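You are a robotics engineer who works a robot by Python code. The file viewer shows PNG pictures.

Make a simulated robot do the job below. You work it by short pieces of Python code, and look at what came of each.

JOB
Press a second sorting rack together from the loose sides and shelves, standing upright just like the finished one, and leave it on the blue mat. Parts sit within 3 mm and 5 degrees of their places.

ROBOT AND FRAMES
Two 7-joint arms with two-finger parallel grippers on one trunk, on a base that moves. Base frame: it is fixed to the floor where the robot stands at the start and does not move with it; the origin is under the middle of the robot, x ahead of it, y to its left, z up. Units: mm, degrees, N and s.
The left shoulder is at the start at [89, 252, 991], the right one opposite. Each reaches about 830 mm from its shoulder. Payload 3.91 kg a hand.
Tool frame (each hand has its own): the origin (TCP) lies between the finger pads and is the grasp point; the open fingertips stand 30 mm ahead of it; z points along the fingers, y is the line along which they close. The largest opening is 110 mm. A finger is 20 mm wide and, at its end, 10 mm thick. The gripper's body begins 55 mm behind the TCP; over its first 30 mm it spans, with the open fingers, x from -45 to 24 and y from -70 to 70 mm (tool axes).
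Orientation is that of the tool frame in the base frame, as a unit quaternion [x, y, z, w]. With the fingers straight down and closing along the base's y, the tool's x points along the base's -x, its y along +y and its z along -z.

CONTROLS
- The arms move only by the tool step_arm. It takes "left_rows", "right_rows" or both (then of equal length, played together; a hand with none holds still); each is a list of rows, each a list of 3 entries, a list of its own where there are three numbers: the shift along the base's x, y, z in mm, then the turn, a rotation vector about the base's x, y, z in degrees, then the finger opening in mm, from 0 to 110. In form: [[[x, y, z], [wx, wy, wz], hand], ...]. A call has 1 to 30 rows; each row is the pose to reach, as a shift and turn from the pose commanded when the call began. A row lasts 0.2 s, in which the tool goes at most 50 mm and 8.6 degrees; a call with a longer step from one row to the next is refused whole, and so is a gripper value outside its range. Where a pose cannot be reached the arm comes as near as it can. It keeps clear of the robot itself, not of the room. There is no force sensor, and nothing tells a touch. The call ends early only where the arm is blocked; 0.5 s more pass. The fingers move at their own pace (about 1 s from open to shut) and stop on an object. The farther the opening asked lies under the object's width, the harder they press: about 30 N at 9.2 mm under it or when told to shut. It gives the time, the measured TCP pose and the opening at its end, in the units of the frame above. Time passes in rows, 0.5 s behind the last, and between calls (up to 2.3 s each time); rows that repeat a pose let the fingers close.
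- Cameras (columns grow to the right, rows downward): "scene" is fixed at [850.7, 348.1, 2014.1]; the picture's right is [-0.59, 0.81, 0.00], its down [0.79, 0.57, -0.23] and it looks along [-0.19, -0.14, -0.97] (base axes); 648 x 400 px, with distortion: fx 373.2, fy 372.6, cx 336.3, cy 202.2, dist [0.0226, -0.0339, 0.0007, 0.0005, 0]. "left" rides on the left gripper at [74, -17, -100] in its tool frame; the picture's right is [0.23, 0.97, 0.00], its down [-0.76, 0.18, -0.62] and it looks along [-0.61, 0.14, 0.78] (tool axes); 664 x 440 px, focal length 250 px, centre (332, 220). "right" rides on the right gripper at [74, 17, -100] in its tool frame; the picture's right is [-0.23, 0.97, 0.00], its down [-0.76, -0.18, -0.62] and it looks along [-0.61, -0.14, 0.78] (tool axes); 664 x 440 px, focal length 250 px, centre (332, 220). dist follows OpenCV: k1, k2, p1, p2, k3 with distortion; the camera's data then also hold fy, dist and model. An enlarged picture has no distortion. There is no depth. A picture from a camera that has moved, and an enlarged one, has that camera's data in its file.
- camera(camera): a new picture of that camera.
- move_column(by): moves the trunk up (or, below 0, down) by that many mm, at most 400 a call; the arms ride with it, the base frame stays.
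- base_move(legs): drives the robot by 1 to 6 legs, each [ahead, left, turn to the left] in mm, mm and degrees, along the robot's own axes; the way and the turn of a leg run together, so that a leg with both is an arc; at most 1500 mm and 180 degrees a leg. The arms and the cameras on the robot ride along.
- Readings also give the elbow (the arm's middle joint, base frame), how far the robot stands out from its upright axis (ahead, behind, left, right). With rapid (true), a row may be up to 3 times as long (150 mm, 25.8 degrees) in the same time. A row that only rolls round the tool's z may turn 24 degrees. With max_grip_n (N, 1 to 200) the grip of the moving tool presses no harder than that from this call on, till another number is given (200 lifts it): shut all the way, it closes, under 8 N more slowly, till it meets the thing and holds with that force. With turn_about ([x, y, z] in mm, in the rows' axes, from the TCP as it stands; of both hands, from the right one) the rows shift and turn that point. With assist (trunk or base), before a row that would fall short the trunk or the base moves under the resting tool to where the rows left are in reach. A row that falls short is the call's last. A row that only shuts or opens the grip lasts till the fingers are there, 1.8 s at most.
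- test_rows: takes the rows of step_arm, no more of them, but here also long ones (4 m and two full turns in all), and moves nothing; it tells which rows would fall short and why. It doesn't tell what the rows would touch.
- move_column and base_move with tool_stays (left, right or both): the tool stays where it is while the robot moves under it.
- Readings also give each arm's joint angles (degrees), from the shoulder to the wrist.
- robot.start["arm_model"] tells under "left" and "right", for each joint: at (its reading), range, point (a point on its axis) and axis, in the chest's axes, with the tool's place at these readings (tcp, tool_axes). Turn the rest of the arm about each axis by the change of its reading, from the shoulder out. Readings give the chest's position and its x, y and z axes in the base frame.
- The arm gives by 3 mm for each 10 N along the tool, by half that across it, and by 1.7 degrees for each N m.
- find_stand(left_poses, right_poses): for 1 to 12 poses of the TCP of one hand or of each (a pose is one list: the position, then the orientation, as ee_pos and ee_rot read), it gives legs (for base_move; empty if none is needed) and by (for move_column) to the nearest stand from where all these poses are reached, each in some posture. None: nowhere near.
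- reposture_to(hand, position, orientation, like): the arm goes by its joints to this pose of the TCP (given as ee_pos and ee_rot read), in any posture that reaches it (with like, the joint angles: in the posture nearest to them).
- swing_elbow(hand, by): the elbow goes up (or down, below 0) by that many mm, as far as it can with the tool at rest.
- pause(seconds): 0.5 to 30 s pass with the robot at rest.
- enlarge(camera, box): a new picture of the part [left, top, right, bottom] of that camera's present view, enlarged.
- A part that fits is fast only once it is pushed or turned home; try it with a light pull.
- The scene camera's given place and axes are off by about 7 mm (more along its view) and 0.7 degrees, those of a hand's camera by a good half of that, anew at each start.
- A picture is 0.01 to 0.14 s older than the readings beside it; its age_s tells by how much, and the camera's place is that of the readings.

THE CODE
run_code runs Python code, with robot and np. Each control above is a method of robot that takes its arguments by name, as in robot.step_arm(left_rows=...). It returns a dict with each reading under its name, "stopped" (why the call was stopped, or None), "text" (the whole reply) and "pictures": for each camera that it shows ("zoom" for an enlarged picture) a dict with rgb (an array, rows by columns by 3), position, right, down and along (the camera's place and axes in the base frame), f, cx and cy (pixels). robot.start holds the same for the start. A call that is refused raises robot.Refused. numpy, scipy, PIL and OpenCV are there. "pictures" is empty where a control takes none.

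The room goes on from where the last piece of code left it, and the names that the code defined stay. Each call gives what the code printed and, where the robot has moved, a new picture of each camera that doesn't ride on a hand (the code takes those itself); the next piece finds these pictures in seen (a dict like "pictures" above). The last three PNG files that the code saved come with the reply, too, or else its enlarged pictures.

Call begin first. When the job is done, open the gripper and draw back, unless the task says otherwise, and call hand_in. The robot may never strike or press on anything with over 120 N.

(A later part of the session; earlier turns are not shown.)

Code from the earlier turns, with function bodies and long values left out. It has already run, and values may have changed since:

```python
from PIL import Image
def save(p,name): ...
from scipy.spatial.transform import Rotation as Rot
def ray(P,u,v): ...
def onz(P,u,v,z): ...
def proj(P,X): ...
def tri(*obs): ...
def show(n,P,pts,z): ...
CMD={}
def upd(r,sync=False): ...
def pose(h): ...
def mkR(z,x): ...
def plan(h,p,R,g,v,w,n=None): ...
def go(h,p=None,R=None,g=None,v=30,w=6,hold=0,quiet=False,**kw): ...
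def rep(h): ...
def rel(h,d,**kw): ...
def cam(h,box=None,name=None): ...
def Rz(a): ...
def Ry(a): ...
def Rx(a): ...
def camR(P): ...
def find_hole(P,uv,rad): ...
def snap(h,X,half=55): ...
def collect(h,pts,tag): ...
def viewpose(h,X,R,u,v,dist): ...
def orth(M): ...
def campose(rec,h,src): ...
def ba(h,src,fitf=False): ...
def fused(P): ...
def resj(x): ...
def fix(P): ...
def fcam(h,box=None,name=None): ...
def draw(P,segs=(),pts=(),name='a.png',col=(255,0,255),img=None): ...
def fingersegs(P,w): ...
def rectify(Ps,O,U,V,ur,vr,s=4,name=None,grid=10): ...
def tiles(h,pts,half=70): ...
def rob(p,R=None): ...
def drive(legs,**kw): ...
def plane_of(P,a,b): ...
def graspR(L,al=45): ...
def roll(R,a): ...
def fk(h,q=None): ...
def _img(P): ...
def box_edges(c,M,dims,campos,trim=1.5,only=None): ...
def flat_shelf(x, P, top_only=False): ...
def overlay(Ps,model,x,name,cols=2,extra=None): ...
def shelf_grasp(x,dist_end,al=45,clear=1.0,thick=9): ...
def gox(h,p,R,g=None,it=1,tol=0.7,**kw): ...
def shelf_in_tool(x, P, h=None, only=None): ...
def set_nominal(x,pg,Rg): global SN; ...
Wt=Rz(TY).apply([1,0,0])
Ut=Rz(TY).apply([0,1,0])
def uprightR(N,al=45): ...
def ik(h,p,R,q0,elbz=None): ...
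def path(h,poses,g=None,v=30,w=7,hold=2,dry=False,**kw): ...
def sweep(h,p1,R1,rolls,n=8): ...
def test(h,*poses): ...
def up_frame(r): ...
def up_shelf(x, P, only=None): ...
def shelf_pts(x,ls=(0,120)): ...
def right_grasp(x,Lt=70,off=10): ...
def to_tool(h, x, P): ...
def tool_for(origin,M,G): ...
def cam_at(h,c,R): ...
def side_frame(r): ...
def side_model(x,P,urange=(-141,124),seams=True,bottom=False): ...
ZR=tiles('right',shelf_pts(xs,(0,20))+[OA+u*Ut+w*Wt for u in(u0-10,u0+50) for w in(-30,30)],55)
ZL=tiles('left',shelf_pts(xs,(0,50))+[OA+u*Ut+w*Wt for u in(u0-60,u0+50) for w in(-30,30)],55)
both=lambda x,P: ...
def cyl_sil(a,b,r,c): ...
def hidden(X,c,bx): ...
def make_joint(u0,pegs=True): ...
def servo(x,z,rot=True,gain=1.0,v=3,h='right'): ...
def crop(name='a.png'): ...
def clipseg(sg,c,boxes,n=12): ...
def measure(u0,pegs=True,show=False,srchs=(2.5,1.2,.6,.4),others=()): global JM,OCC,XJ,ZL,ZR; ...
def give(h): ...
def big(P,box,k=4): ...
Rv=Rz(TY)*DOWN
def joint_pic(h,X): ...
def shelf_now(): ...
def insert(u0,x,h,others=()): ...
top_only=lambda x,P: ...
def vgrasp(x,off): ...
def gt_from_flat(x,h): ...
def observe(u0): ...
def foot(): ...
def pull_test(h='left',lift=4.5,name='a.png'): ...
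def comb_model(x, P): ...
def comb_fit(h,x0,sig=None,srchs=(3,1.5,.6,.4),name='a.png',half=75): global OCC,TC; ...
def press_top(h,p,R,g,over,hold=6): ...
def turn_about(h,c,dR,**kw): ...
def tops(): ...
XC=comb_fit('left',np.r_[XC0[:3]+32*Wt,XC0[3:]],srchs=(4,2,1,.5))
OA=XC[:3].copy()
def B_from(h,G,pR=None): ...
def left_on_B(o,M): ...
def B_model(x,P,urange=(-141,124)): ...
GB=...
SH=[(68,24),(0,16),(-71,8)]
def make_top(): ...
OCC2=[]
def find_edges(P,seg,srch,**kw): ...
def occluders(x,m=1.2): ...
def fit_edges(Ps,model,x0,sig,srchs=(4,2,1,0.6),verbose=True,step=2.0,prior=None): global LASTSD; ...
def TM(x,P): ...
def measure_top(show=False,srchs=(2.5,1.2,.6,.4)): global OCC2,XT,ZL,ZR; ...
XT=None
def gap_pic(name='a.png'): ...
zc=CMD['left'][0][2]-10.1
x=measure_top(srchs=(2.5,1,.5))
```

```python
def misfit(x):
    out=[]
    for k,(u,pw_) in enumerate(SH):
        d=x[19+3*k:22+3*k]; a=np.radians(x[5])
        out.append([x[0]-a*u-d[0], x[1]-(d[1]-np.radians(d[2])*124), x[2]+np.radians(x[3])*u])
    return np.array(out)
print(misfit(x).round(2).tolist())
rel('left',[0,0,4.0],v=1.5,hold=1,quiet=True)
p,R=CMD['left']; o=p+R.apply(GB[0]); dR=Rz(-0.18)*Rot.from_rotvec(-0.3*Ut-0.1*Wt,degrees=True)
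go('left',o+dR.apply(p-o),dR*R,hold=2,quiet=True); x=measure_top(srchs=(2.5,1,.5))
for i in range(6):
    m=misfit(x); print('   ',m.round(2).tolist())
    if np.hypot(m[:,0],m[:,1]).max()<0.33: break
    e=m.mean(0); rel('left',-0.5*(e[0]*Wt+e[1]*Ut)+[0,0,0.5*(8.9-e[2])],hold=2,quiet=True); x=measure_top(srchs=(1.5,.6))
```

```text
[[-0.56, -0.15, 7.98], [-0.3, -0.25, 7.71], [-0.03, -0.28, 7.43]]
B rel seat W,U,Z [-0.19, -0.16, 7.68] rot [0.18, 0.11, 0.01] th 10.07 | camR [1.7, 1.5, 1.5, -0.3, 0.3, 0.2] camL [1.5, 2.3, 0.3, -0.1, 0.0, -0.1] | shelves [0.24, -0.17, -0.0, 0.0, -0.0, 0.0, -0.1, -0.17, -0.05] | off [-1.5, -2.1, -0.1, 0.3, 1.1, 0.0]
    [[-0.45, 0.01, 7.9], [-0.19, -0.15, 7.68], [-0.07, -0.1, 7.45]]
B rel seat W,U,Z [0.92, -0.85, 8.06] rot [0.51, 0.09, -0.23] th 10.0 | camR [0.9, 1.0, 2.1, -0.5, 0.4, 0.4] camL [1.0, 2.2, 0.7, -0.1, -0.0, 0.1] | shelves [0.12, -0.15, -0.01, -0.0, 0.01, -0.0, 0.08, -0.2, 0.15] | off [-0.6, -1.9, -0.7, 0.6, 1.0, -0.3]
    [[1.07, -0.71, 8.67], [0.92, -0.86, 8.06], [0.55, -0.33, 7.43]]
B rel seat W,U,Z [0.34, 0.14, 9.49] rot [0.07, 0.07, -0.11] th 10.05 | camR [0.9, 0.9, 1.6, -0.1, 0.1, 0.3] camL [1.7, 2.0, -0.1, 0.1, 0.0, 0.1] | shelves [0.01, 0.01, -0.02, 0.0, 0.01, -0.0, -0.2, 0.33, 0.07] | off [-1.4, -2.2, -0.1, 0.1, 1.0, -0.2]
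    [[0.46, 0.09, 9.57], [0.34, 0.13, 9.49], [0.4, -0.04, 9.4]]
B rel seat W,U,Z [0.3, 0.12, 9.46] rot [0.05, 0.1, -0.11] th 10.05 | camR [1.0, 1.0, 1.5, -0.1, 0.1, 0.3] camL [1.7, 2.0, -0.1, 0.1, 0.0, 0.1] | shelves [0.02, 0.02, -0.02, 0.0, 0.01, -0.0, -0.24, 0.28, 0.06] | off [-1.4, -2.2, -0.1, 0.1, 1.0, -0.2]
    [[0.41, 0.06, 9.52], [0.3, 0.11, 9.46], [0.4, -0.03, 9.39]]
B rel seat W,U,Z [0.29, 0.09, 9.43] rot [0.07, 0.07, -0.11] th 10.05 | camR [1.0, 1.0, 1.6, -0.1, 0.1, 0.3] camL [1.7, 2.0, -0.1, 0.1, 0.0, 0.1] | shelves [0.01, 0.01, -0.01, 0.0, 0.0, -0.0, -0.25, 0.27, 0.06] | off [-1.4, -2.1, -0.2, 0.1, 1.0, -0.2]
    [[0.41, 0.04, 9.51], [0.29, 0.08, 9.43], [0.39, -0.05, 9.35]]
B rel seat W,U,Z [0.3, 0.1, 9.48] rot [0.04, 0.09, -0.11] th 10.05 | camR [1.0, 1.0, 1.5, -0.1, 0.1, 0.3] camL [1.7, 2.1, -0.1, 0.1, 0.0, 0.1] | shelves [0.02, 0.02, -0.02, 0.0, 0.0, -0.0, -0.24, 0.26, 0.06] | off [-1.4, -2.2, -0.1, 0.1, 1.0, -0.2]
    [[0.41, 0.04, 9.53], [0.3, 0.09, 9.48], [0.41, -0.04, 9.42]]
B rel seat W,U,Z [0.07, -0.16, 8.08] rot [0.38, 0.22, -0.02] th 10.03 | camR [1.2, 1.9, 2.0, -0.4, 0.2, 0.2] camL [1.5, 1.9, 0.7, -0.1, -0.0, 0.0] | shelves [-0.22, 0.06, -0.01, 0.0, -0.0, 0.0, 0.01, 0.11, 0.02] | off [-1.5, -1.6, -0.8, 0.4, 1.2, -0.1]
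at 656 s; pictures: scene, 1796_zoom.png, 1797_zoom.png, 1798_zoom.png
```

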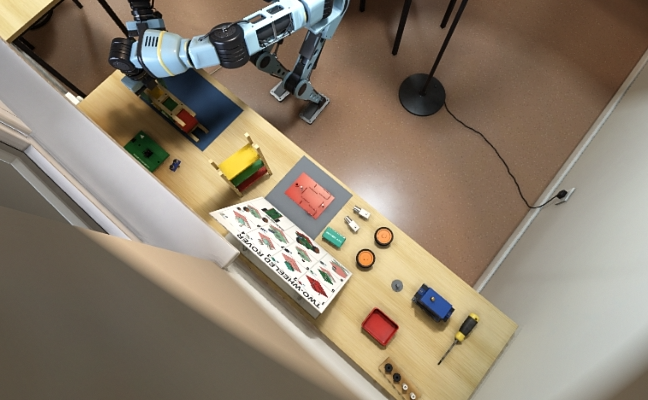

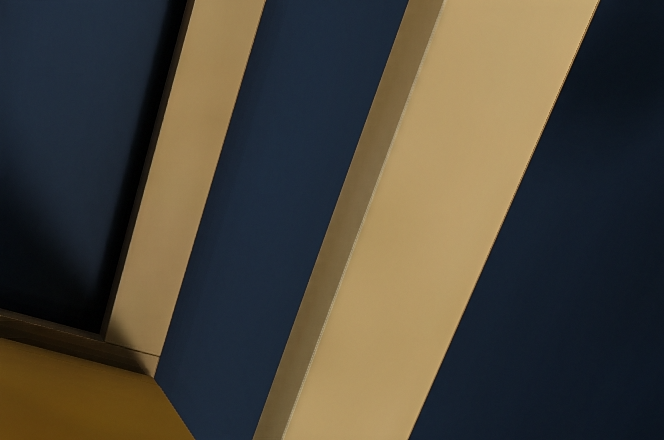

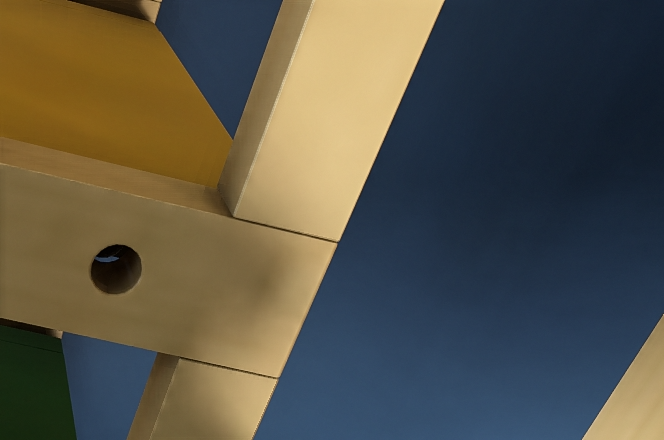

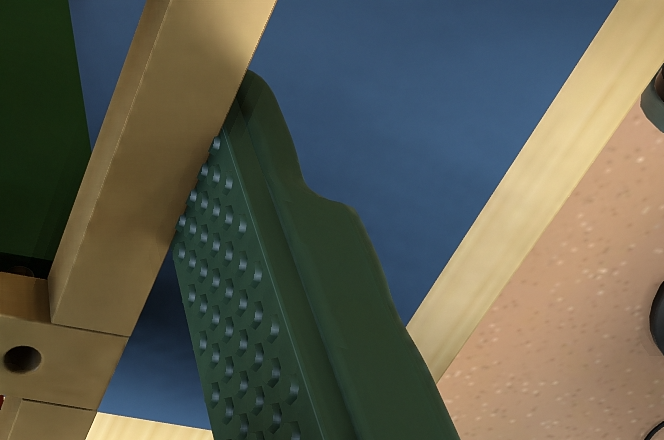

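```python
def feet_pic(name='b.png'):
    a=fix(snap('right',OA-71*Ut+[0,0,3],55)); b=fix(snap('right',OA+34*Ut-20*Wt+[0,0,3],55))
    Image.fromarray(np.hstack([b['rgb'][::-1,::-1],a['rgb'][::-1,::-1]])).save(name)
rep('left'); print(zc,CMD['left'][0][2]-zc)
gap_pic(); feet_pic()
```

```text
left pos [ 667.  -525.5  883. ] err [ 2.6  0.2 -0.5] rerr [0.19, 0.27, 0.21] w 58.8 q [135.8, -3.1, -105.6, 51.2, -70.5, 84.8, -38.4]
873.9802688730334 9.567366910342912
at 656 s; pictures: a.png, b.png
```

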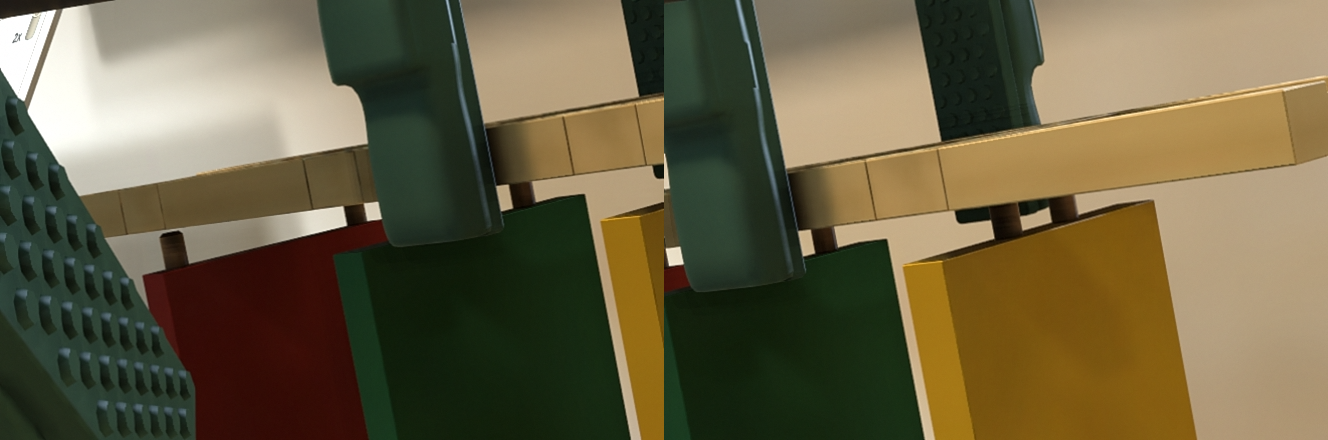

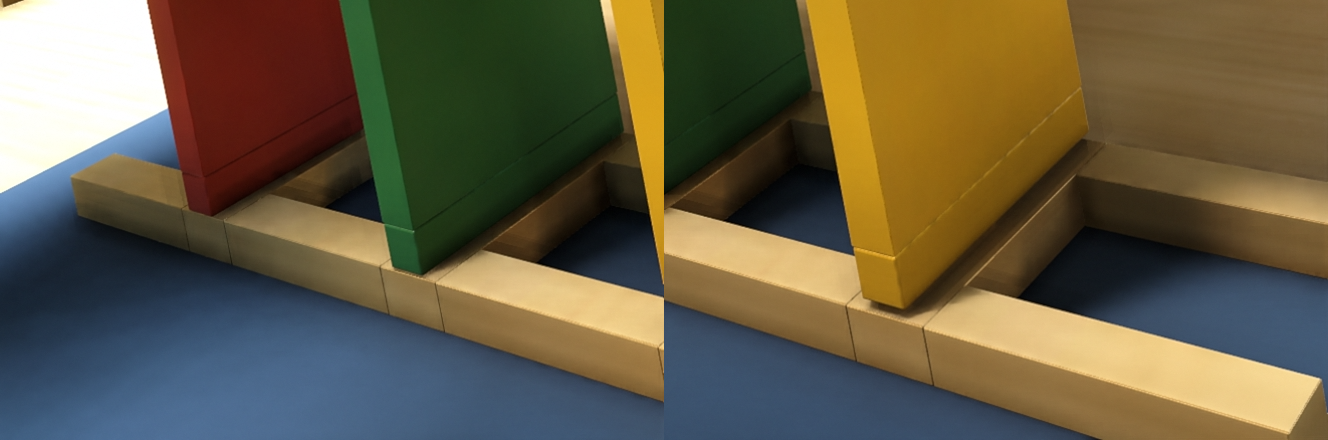

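```python
for d in(2,3,3,3,3):
    rel('left',[0,0,-d],v=1,hold=3); x=measure_top(srchs=(3,1.5,.6)); over=zc-CMD['left'][0][2]+x[2]+np.radians(x[3])*-35
    print('   over',round(over,1),misfit(x).round(2).tolist())
    if abs(x[3])>1.2 or over>9: break
gap_pic(); feet_pic()
```

```text
left pos [ 665.2 -524.4  882.7] err [0.8 1.3 1.2] rerr [0.35, 0.1, 0.05] w 58.8 q [135.8, -3.2, -105.8, 51.4, -70.6, 84.7, -38.2]
B rel seat W,U,Z [-0.23, -0.26, 8.03] rot [0.3, 0.36, -0.01] th 10.06 | camR [0.9, 1.8, 1.1, -0.1, -0.0, 0.1] camL [0.3, 3.0, 0.1, -0.0, -0.2, -0.1] | shelves [-0.09, 0.02, -0.02, 0.0, 0.0, -0.0, -0.23, 0.16, 0.04] | off [-0.1, -2.8, -0.7, 0.2, 1.5, 0.1]
   over 0.3 [[-0.13, -0.33, 8.4], [-0.24, -0.27, 8.03], [-0.02, -0.33, 7.66]]
left pos [ 665.1 -524.4  882.3] err [0.7 1.3 3.8] rerr [0.26, 0.02, 0.13] w 58.8 q [135.7, -3.1, -105.8, 51.6, -70.7, 84.6, -38.1]
B rel seat W,U,Z [-0.41, -0.26, 7.75] rot [0.24, 0.28, 0.04] th 10.05 | camR [1.1, 1.7, 0.9, -0.1, -0.0, 0.1] camL [0.6, 2.7, 0.2, -0.1, -0.1, -0.1] | shelves [-0.14, 0.07, -0.02, 0.01, 0.0, -0.0, -0.29, 0.12, 0.02] | off [-0.1, -2.7, -0.5, 0.2, 1.5, 0.1]
   over 3.0 [[-0.32, -0.38, 8.03], [-0.41, -0.27, 7.75], [-0.06, -0.35, 7.46]]
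left pos [ 665.4 -525.2  881.7] err [1.  0.5 6.2] rerr [0.42, -0.14, 0.05] w 58.8 q [135.7, -3.2, -105.8, 51.5, -70.9, 84.5, -38.1]
B rel seat W,U,Z [-0.26, -0.16, 7.45] rot [0.41, -0.02, 0.02] th 10.05 | camR [1.0, 1.6, 0.8, -0.1, 0.0, 0.1] camL [0.5, 2.2, -0.0, 0.0, -0.1, -0.1] | shelves [-0.04, 0.03, -0.02, 0.0, 0.0, -0.0, -0.27, 0.14, 0.01] | off [-0.4, -1.9, -0.3, 0.2, 1.3, 0.1]
   over 5.6 [[-0.25, -0.23, 7.94], [-0.27, -0.16, 7.45], [0.03, -0.27, 6.94]]
left pos [ 665.5 -525.2  881.3] err [1.1 0.5 8.8] rerr [0.42, -0.14, 0.05] w 58.8 q [135.6, -3.2, -105.8, 51.4, -70.9, 84.4, -38.2]
B rel seat W,U,Z [-0.25, -0.2, 7.23] rot [0.5, -0.04, 0.04] th 10.05 | camR [1.6, 2.4, 0.8, -0.1, -0.0, -0.1] camL [0.5, 2.4, 0.1, 0.1, -0.1, -0.1] | shelves [-0.02, 0.02, -0.02, 0.0, 0.0, -0.0, -0.28, 0.13, 0.01] | off [-0.5, -2.0, -0.1, 0.3, 1.3, 0.2]
   over 8.4 [[-0.28, -0.25, 7.82], [-0.25, -0.2, 7.23], [0.08, -0.29, 6.61]]
left pos [ 666.5 -525.8  879.7] err [ 2.1 -0.1 10.2] rerr [0.09, -0.13, 0.21] w 58.8 q [135.4, -3.1, -105.8, 51.4, -71.0, 84.2, -38.2]
B rel seat W,U,Z [-0.17, -0.07, 6.8] rot [0.68, -0.29, 0.07] th 10.01 | camR [1.5, 2.2, 1.1, 0.1, -0.2, -0.1] camL [1.6, 1.6, -0.8, 0.1, -0.0, -0.1] | shelves [-0.06, 0.07, -0.01, 0.01, 0.0, -0.0, -0.23, 0.11, -0.01] | off [-1.4, -1.2, 1.2, 0.8, 1.1, 0.0]
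   over 10.8 [[-0.2, -0.17, 7.61], [-0.17, -0.07, 6.8], [0.16, -0.2, 5.96]]
at 662 s; pictures: scene, a.png, b.png
```

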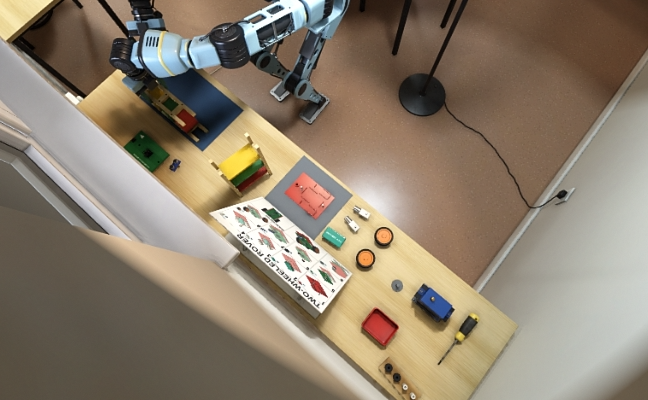

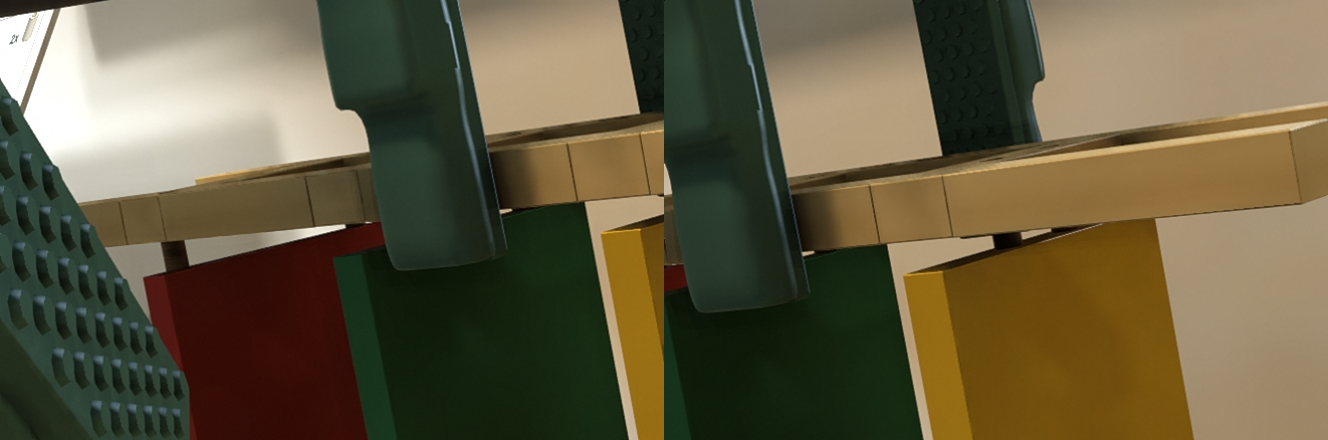

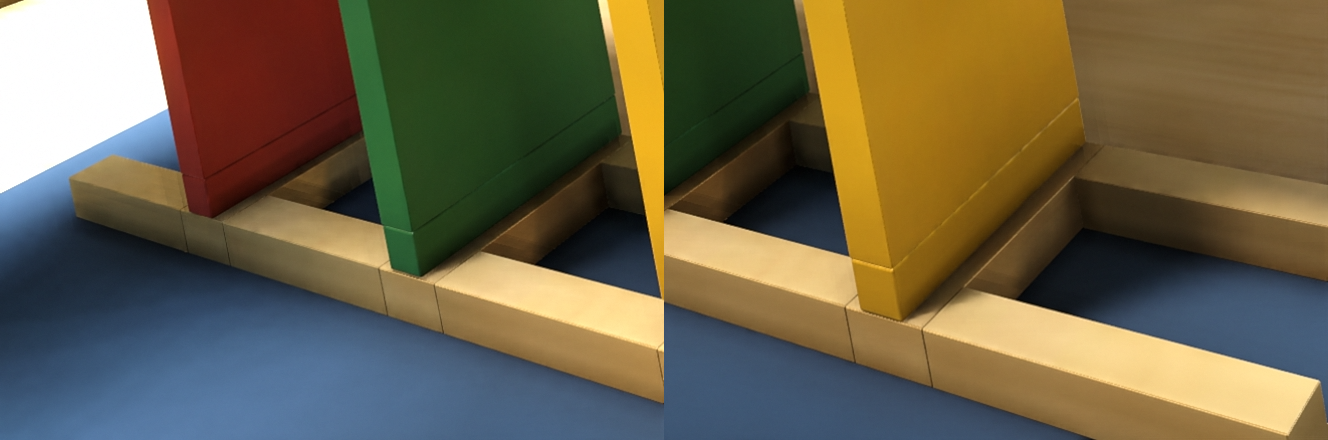

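```python
rel('left',[0,0,10],v=2,hold=2,quiet=True)
go('left',g=80,hold=5,quiet=True)
rel('left',[0,0,45],v=8,quiet=True)
Sx=side_frame([0,0,XC[5]]); TT=OA+[0,0,120]
def measure_free(show=False,srchs=(2.5,1.2,.6),dz=0):
    global XT,OCC2,ZR,ZL
    x0=XT['x'].copy(); x0[2]+=dz; xp=np.r_[0,0,x0[2],x0[3],0,0,10,x0[7:10],0,0,0,x0[13:16],0,0,0,np.zeros(9)]
    ZR=tiles('right',[TT+Sx@[w,u,z] for w in(-30,30) for u in(-140,123) for z in(-45,18)],55); ZL=[None]
    OCC2=occluders(x0)
    x=fit_edges(ZR[1:],TM,x0,[.2,.2,3,1,.5,.1,.02]+[2,2,2,.1,.1,.2]*2+[.1,.1,.05, .02,.02,.01, .1,.1,.05],srchs=srchs,verbose=False,step=2.5,prior=xp); OCC2=[]
    XT['x']=x
    print('   gaps red,green,yellow',misfit(x)[:,2].round(2).tolist(),'rot',x[3:6].round(2).tolist(),'WU',x[:2].round(2).tolist(),'camR',x[7:13].round(1).tolist())
    if show: overlay(ZR[1:],TM,x,'b.png')
    return x
Rp=Rz(XC[5])*Rz(90)*Rv
def rung_top(u): 
    x=XT['x']; return TT+np.array([1.3,1.8,0])+Sx@[0,u,x[2]+np.radians(x[3])*u+10]
go('left',rung_top(68)+[0,0,55],Rp,g=0,v=15,hold=2)
x=measure_free()
gox('left',rung_top(68)+[0,0,33],Rp,v=6,it=0)
def push(d,h='left'):
    rel(h,[0,0,-d],v=1.5,hold=3,quiet=True); p=pose(h)[0]; print('tip z',round(p[2]-30,1),'give',(p-CMD[h][0]).round(1))
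for d in(6,2,2,2):
    push(d); x=measure_free()
    if x[3]<-0.3: break
gap_pic()
```

```text
left pos [ 675.7 -421.7  924.5] err [1.5 0.7 0.9] rerr [-0.08, -0.08, -0.29] w 0.0 q [142.8, 13.3, -107.0, 66.2, -68.5, 86.1, -40.8]
   gaps red,green,yellow [7.19, 6.37, 5.52] rot [0.69, 0.75, 0.01] WU [-0.23, -0.03] camR [1.6, 1.9, 0.8, -0.1, -0.1, -0.1]
left at [ 673.8 -423.4  900.3] miss [-0.4 -1.  -0.9] cmd err [ 0.6 -0.6 -0.3] rerr [-0.08, -0.08, -0.29] w 0.0
tip z 867.9 give [1.3 0.8 3.3]
   gaps red,green,yellow [6.0, 5.77, 5.54] rot [0.19, 0.41, 0.0] WU [-0.15, -0.04] camR [1.3, 2.5, 1.5, -0.4, 0.1, 0.1]
tip z 867.5 give [1.3 0.8 4.9]
   gaps red,green,yellow [5.59, 5.9, 6.21] rot [-0.25, 0.29, -0.01] WU [-0.14, -0.07] camR [1.0, 1.8, 2.1, -0.3, -0.0, 0.0]
tip z 867.6 give [1.6 1.  7. ]
   gaps red,green,yellow [5.3, 6.23, 7.2] rot [-0.79, 0.12, -0.02] WU [-0.12, -0.06] camR [1.1, 1.8, 1.6, -0.2, 0.1, 0.0]
at 674 s; pictures: scene, a.png
```

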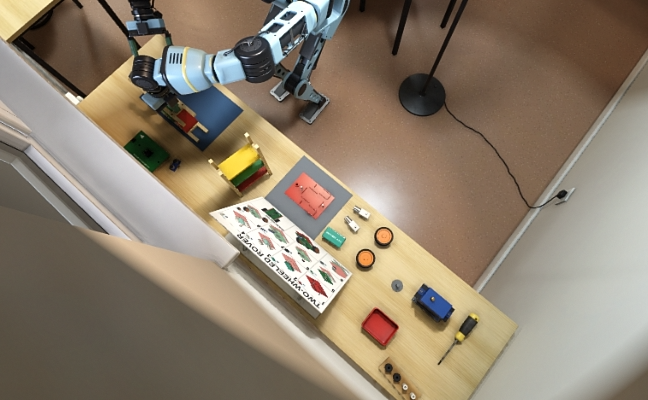

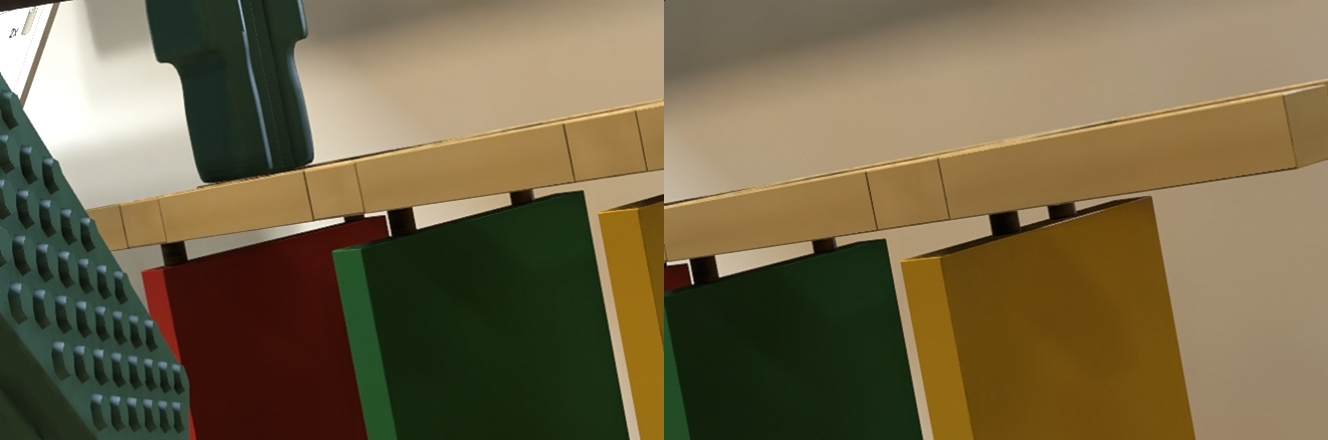

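```python
rel('left',[0,0,12],v=3,quiet=True); rel('left',[0,0,12],v=8,quiet=True)
go('left',rung_top(0)+[0,0,50],v=15,quiet=True); gox('left',rung_top(0)+[0,0,33],Rp,v=6,it=0)
x=measure_free()
for d in(8,4,3,3,3,3):
    push(d); x=measure_free(srchs=(3,1.2,.6))
    if abs(x[3])>1.3 or x[2]<0.4: break
gap_pic(); feet_pic()
```

```text
left at [ 670.3 -489.6  899.9] miss [ 0.8  0.6 -0.3] cmd err [ 0.7  1.2 -0.2] rerr [-0.08, -0.08, -0.29] w 0.0
   gaps red,green,yellow [5.53, 6.11, 6.72] rot [-0.49, 0.06, -0.01] WU [-0.12, -0.06] camR [1.8, 1.7, 1.2, -0.3, 0.1, 0.1]
tip z 867.8 give [ 1.3 -0.3  5.7]
   gaps red,green,yellow [5.45, 5.49, 5.53] rot [-0.03, 0.39, -0.01] WU [-0.17, -0.05] camR [1.9, 1.3, 0.6, -0.1, -0.1, 0.0]
tip z 867.7 give [ 1.6 -0.2  9.6]
   gaps red,green,yellow [5.32, 5.37, 5.43] rot [-0.05, 0.46, -0.02] WU [-0.16, -0.05] camR [0.8, 1.6, 0.6, -0.1, -0.0, 0.0]
tip z 867.7 give [ 1.4 -0.3 12.6]
   gaps red,green,yellow [5.17, 5.35, 5.54] rot [-0.15, 0.51, -0.02] WU [-0.15, -0.04] camR [0.7, 1.4, 0.6, 0.0, -0.1, 0.1]
tip z 867.6 give [ 1.4 -0.3 15.5]
   gaps red,green,yellow [5.02, 5.27, 5.53] rot [-0.21, 0.45, -0.03] WU [-0.14, -0.04] camR [1.6, 1.6, 0.6, -0.0, -0.1, 0.0]
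tip z 867.4 give [ 1.4 -0.3 18.3]
   gaps red,green,yellow [4.69, 5.03, 5.38] rot [-0.28, 0.37, -0.02] WU [-0.12, -0.07] camR [1.4, 1.9, 0.7, 0.0, -0.1, 0.2]
tip z 866.4 give [ 1.4  2.1 20.3]
   gaps red,green,yellow [4.4, 4.74, 5.1] rot [-0.29, 0.36, -0.02] WU [-0.12, -0.07] camR [1.3, 1.9, 0.7, 0.0, -0.1, 0.2]
at 686 s; pictures: scene, a.png, b.png
```

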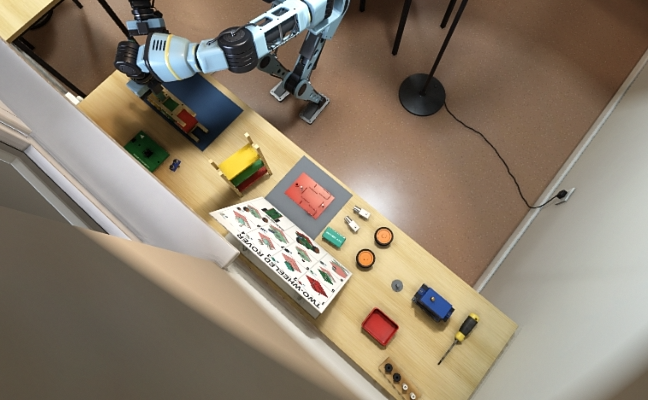

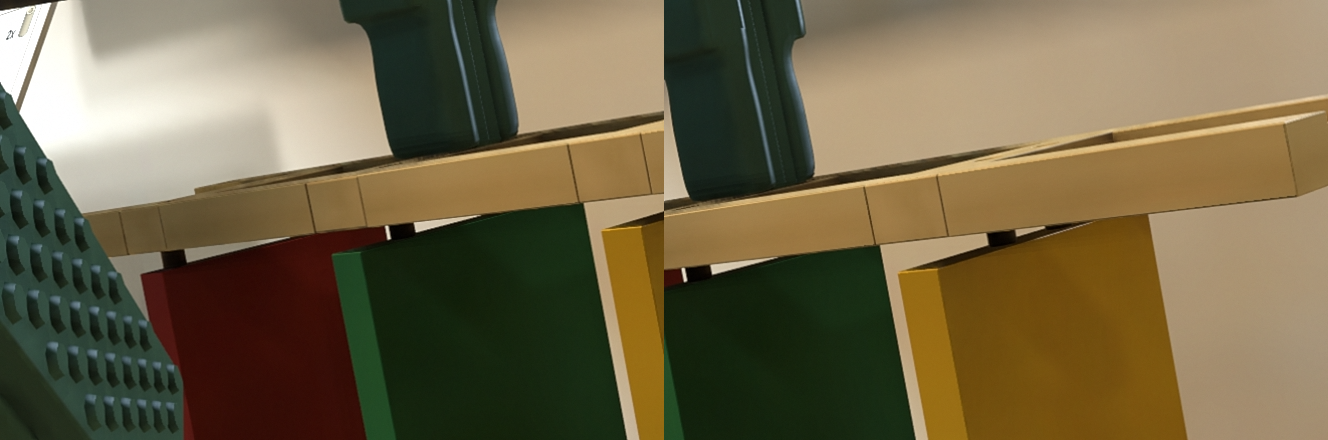

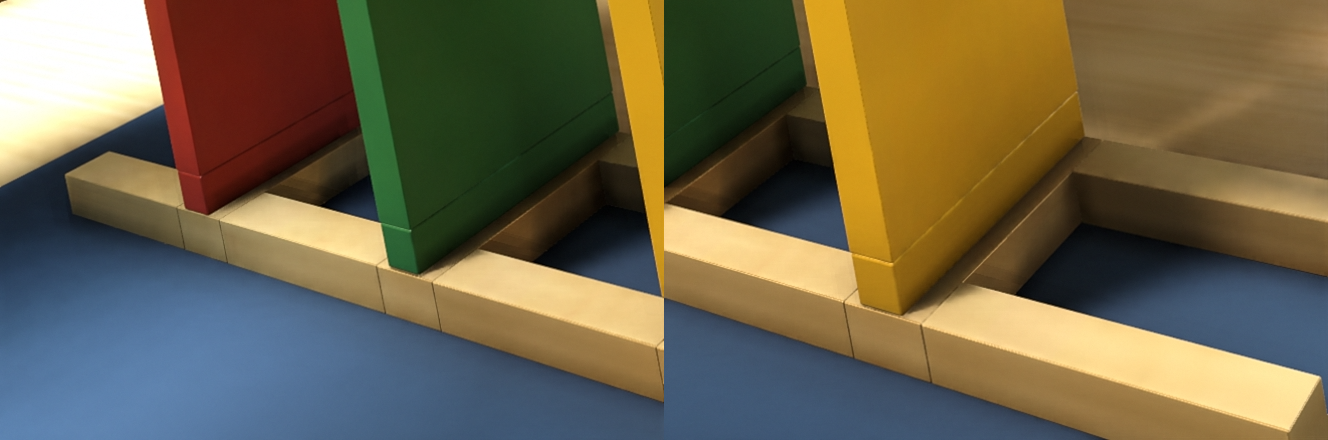

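```python
def unload():
    e=pose('left')[0][2]-CMD['left'][0][2]
    rel('left',[0,0,max(e,0)+3],v=4,quiet=True); rel('left',[0,0,12],v=12,quiet=True)
def press_rung(k,target,maxgive=23,maxpitch=1.3,first=None):
    u=SH[k][0]; x=XT['x']; g=misfit(x)[k,2]
    go('left',rung_top(u)+[0,0,47],v=25,quiet=True)
    e=pose('left')[0]-CMD['left'][0]; go('left',rung_top(u)+[0,0,33]-0.7*e,v=7,quiet=True)
    d=3+(first if first is not None else 1.9*(8-g))
    for i in range(10):
        push(d); x=measure_free(srchs=(3,1.2,.6)); give_=pose('left')[0][2]-CMD['left'][0][2]; g=misfit(x)[k,2]
        if g<=target+0.1 or abs(x[3])>maxpitch or give_>maxgive-0.8: break
        d=min(2.5,max(1.2,2.5*(g-target)),maxgive-give_)
    unload(); return x
unload()
for k,t in((0,3.4),(2,3.4),(1,3.4)):
    print('--- rung',k); x=press_rung(k,t)
x=measure_free(); gap_pic(); feet_pic()
```

```text
--- rung 0
tip z 865.9 give [1.4 0.7 8.2]
   gaps red,green,yellow [4.14, 4.61, 5.11] rot [-0.4, 0.22, -0.03] WU [-0.1, -0.07] camR [0.5, 2.7, 1.0, -0.2, -0.1, 0.2]
tip z 865.7 give [1.4 0.7 9.9]
   gaps red,green,yellow [3.79, 4.44, 5.12] rot [-0.55, 0.19, -0.02] WU [-0.09, -0.09] camR [0.5, 2.6, 1.1, -0.2, -0.0, 0.2]
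tip z 863.0 give [1.8 0.1 8.4]
   gaps red,green,yellow [0.42, 4.2, 8.14] rot [-3.18, -0.42, 0.02] WU [-0.0, -0.14] camR [0.6, 2.6, 1.0, -0.1, -0.0, 0.1]
--- rung 2
tip z 870.5 give [ 1.2 -0.4  0.1]
   gaps red,green,yellow [1.03, 4.41, 7.95] rot [-2.85, -0.26, 0.02] WU [-0.04, -0.04] camR [1.6, 2.3, 0.5, 0.0, -0.1, 0.1]
--- rung 1
tip z 867.0 give [2.1 1.5 8.5]
   gaps red,green,yellow [3.67, 4.36, 5.08] rot [-0.58, 0.26, 0.02] WU [-0.16, -0.05] camR [1.1, 1.8, 2.4, -0.1, -0.1, 0.1]
tip z 866.6 give [ 1.8  1.5 10.5]
   gaps red,green,yellow [2.76, 3.83, 4.96] rot [-0.91, 0.22, 0.03] WU [-0.16, -0.01] camR [1.1, 1.9, 2.4, -0.1, -0.1, 0.1]
tip z 865.3 give [ 0.6  2.5 10.4]
   gaps red,green,yellow [2.19, 3.71, 5.29] rot [-1.28, -0.06, 0.02] WU [-0.16, -0.02] camR [1.2, 1.8, 2.3, -0.1, -0.1, 0.0]
tip z 865.3 give [ 0.8  2.4 11.6]
   gaps red,green,yellow [2.01, 3.57, 5.19] rot [-1.31, -0.06, 0.02] WU [-0.16, -0.02] camR [1.4, 1.5, 2.4, -0.1, -0.1, -0.0]
   gaps red,green,yellow [2.05, 3.62, 5.26] rot [-1.32, -0.04, 0.02] WU [-0.17, -0.06] camR [1.9, 0.7, 2.2, -0.1, -0.1, -0.1]
at 711 s; pictures: scene, a.png, b.png
```

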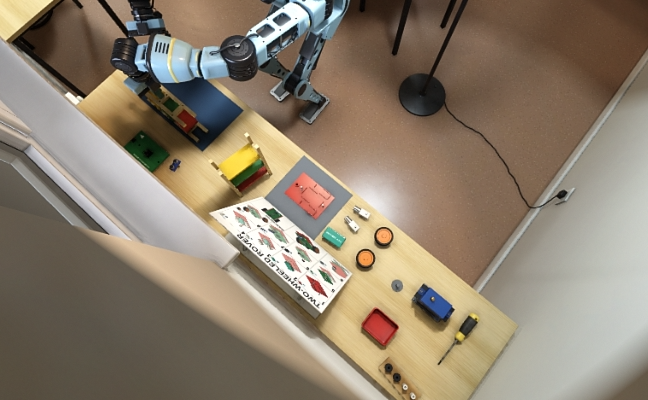

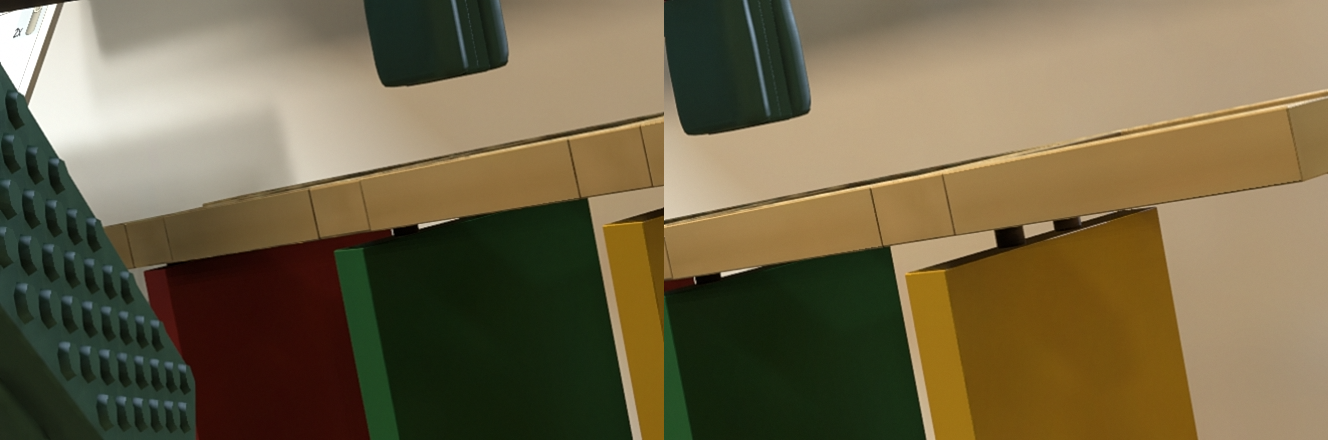

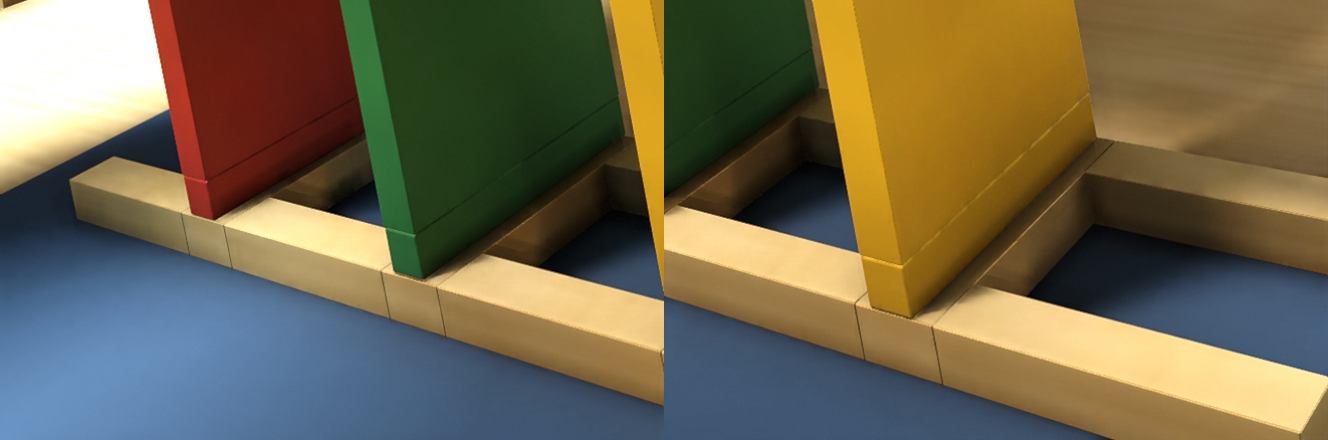

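```python
print('--- yellow'); x=press_rung(2,4.1,maxpitch=2.0,first=6.5)
x=measure_free()
print('--- green'); x=press_rung(1,0.2,maxpitch=2.5,first=9,maxgive=22)
x=measure_free(show=True); gap_pic()
```

```text
--- yellow
tip z 867.0 give [1.4 0.1 5.9]
   gaps red,green,yellow [-0.59, 0.81, 2.27] rot [-1.18, 0.15, -0.0] WU [-0.14, -0.01] camR [1.2, 1.2, 3.2, -0.1, -0.0, 0.0]
   gaps red,green,yellow [-0.74, 0.69, 2.19] rot [-1.21, 0.11, -0.0] WU [-0.16, -0.03] camR [1.3, 1.1, 3.1, -0.1, -0.1, -0.0]
--- green
tip z 865.3 give [ 1.6  1.7 12.3]
   gaps red,green,yellow [-1.35, 0.45, 2.34] rot [-1.52, 0.19, 0.01] WU [-0.13, -0.06] camR [1.3, 1.8, 3.0, -0.1, -0.1, 0.0]
tip z 865.2 give [ 1.7  1.7 13.4]
   gaps red,green,yellow [-0.35, 1.01, 2.43] rot [-1.15, -0.02, 0.01] WU [-0.15, -0.06] camR [1.3, 1.7, 3.2, -0.1, -0.1, 0.0]
tip z 865.2 give [ 1.6  1.7 15.4]
   gaps red,green,yellow [-0.19, 1.1, 2.44] rot [-1.09, -0.01, 0.01] WU [-0.15, -0.05] camR [1.3, 1.7, 3.3, -0.1, -0.1, 0.0]
tip z 865.2 give [ 1.6  1.7 17.6]
   gaps red,green,yellow [-0.19, 1.09, 2.42] rot [-1.08, -0.04, -0.0] WU [-0.15, -0.02] camR [1.3, 1.6, 3.2, -0.1, -0.1, 0.0]
tip z 864.6 give [ 1.6  1.5 19.3]
   gaps red,green,yellow [-1.53, 0.18, 1.97] rot [-1.44, 0.24, -0.0] WU [-0.13, -0.04] camR [1.5, 1.7, 2.8, -0.1, -0.0, 0.1]
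   gaps red,green,yellow [0.05, 1.28, 2.55] rot [-1.03, 0.06, 0.01] WU [-0.17, -0.06] camR [2.1, 1.4, 3.3, -0.1, -0.1, -0.0]
at 726 s; pictures: scene, b.png, a.png
```

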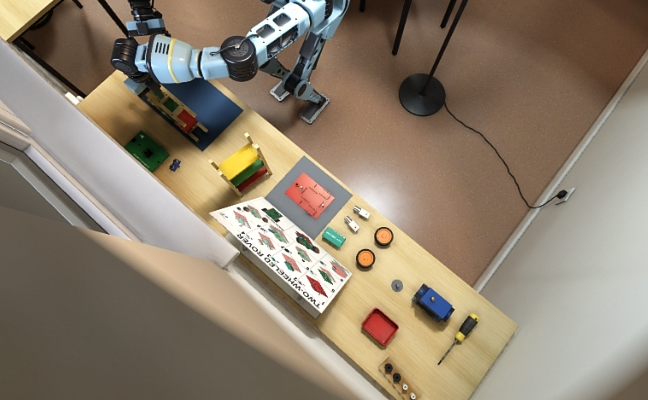

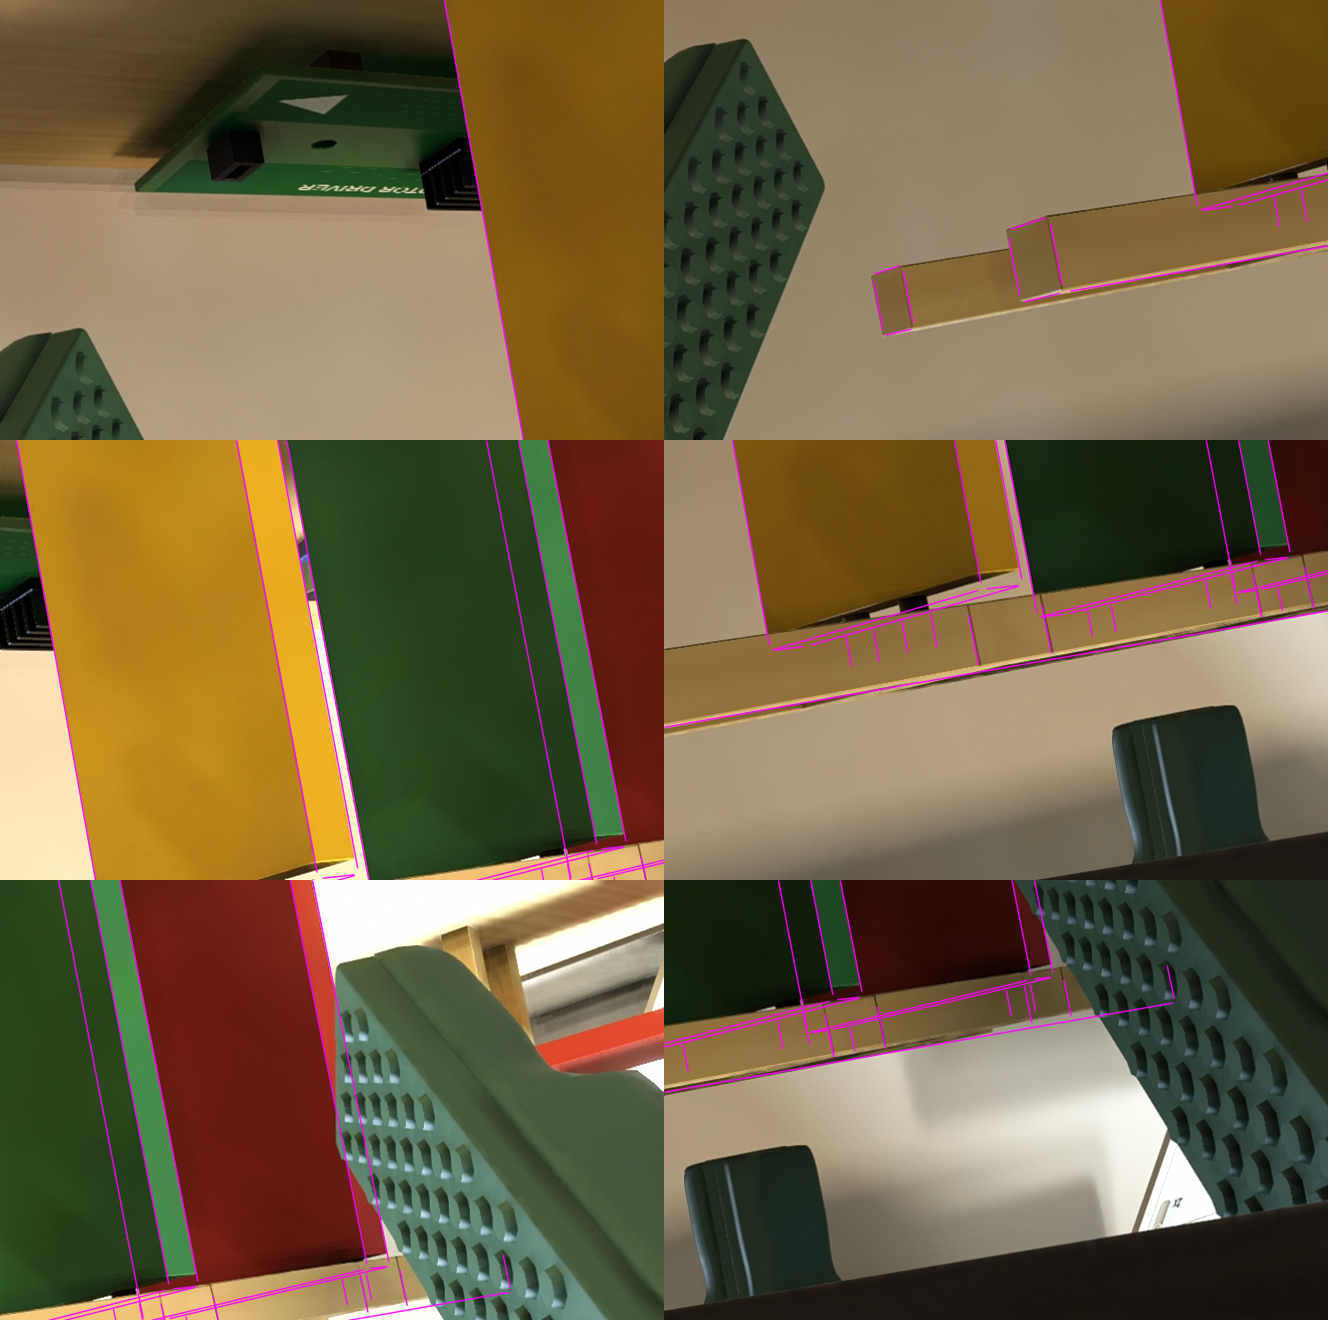

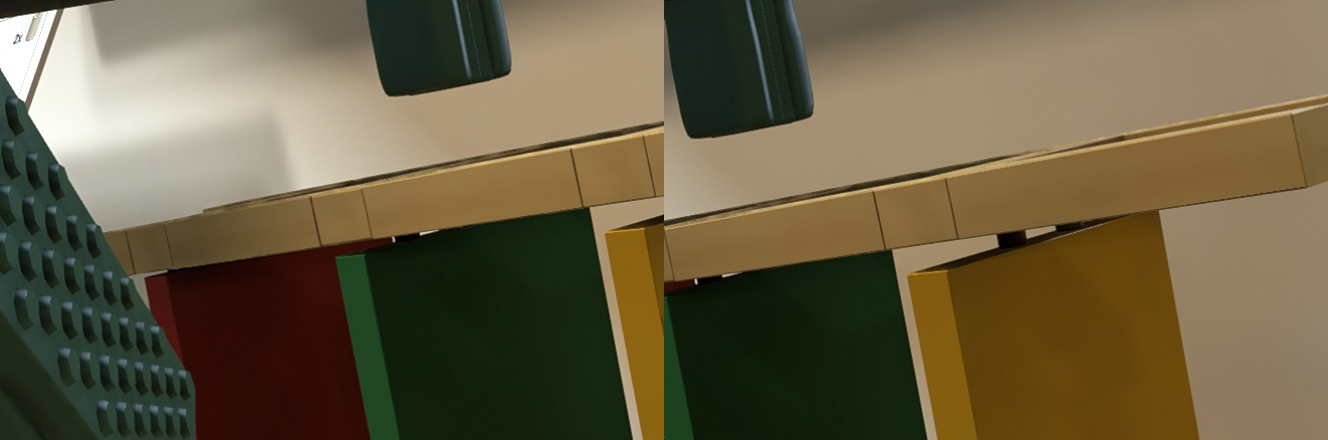

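```python
_TM2=TM
def TM(x,P):
    sg=_TM2(x,P)
    if P['hand']=='right':
        c=x[7:13]; Rc=Rot.from_rotvec(c[3:6],degrees=True).as_matrix(); S=Rc@side_frame([0,0,XC[5]]); Oa=OA+[0,0,120]+c[:3]-120*S[:,2]
        sg=sg+[s if s is None else s+('A',) for s in side_model(np.r_[Oa,Rot.from_matrix(S@side_frame([0,0,0]).T).as_rotvec(degrees=True)],P)]
        M=S@Rot.from_rotvec(x[3:6],degrees=True).as_matrix(); o=Oa+120*S[:,2]+S@x[:3]
        sg.append((o+M@[-30,-139,0],o+M@[-30,122,0],False,'B'))
    return sg
def measure_free(show=False,srchs=(2.5,1.2,.6),dz=0):
    global XT,OCC2,ZR,ZL
    x0=XT['x'].copy(); x0[2]+=dz; xp=np.r_[0,0,x0[2],x0[3],0,0,10,x0[7:10],0,0,0,x0[13:16],0,0,0,np.zeros(9)]
    ZR=tiles('right',[TT+Sx@[w,u,z] for w in(-30,30) for u in(-140,123) for z in(-120,14)],60)
    OCC2=occluders(x0,0.6)
    x=fit_edges(ZR[1:],TM,x0,[.2,.2,3,1,.5,.1,.02]+[2,2,2,.1,.1,.2]*2+[.1,.1,.05, .02,.02,.01, .1,.1,.05],srchs=srchs,verbose=False,step=3,prior=xp); OCC2=[]
    XT['x']=x
    print('   gaps red,green,yellow',misfit(x)[:,2].round(2).tolist(),'rot',x[3:6].round(2).tolist(),'WU',x[:2].round(2).tolist(),'camR',x[7:13].round(1).tolist())
    if show: overlay(ZR[1:],TM,x,'b.png',cols=3)
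    return x
XT['x'][2]=3.3; XT['x'][9]=1.0
x=measure_free(show=True)
```

```text
gaps red,green,yellow [0.95, 2.71, 4.54] rot [-1.48, -0.01, -0.01] WU [-0.15, -0.16] camR [2.1, 1.5, 0.5, -0.2, 0.0, 0.0]
at 726 s; pictures: b.png
```

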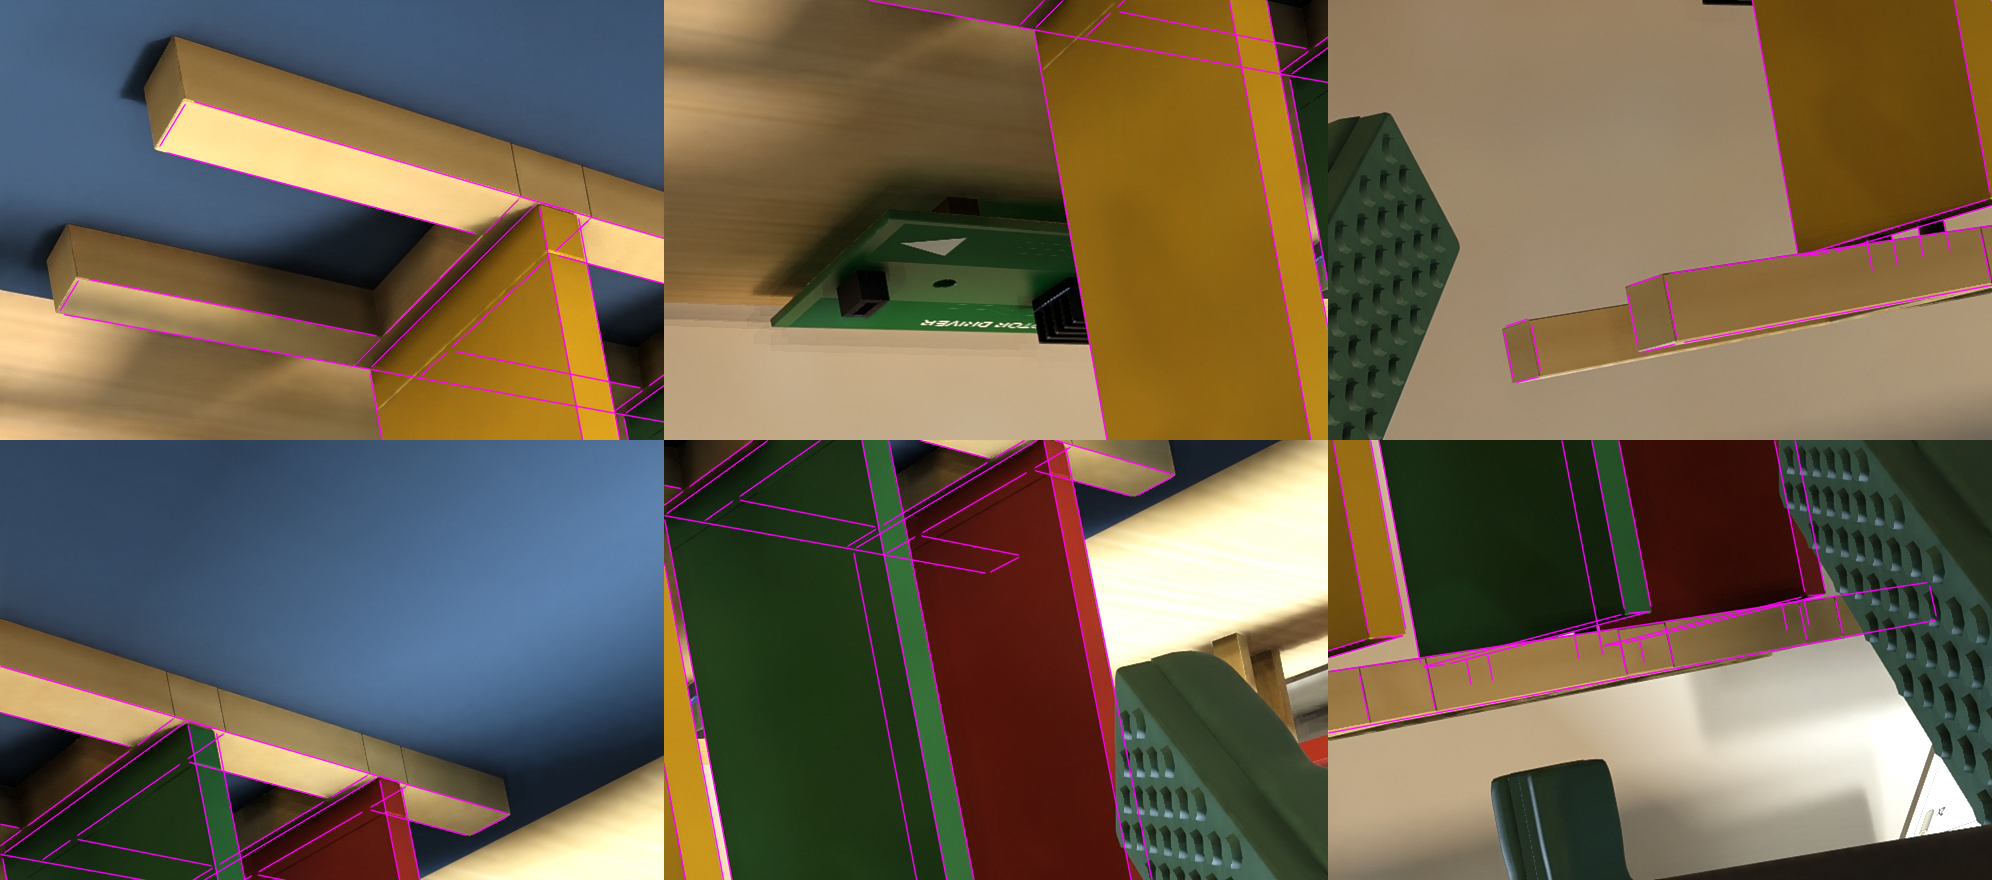

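```python
print('--- yellow'); x=press_rung(2,1.5,maxpitch=2.5,first=8,maxgive=20)
x=measure_free(); gap_pic(); feet_pic()
```

```text
--- yellow
tip z 864.0 give [ 0.1 -0.   7.1]
   gaps red,green,yellow [2.42, 3.37, 4.35] rot [-0.8, 0.02, -0.02] WU [-0.12, -0.02] camR [1.4, 1.9, 0.4, -0.0, -0.1, 0.2]
tip z 862.8 give [1.3 0.1 8.4]
   gaps red,green,yellow [3.99, 3.92, 3.84] rot [0.06, -0.01, -0.02] WU [-0.12, -0.01] camR [1.4, 1.8, 0.3, -0.0, -0.1, 0.2]
tip z 862.6 give [ 1.2  0.1 10.7]
   gaps red,green,yellow [4.23, 3.91, 3.57] rot [0.27, -0.02, -0.01] WU [-0.11, -0.02] camR [1.4, 1.8, 0.3, -0.0, -0.1, 0.2]
tip z 862.5 give [ 1.4 -0.  13.1]
   gaps red,green,yellow [4.49, 3.25, 1.95] rot [1.05, -0.04, -0.05] WU [-0.14, 0.02] camR [1.0, 1.7, 0.6, -0.0, -0.1, 0.2]
tip z 862.5 give [ 1.4 -0.  14.3]
   gaps red,green,yellow [4.99, 2.64, 0.19] rot [1.98, -0.21, -0.04] WU [-0.12, 0.05] camR [1.0, 1.6, 0.7, -0.1, -0.1, 0.2]
   gaps red,green,yellow [4.9, 2.67, 0.34] rot [1.88, -0.18, -0.03] WU [-0.11, 0.05] camR [1.0, 1.8, 0.8, -0.0, -0.0, 0.2]
at 737 s; pictures: scene, a.png, b.png
```

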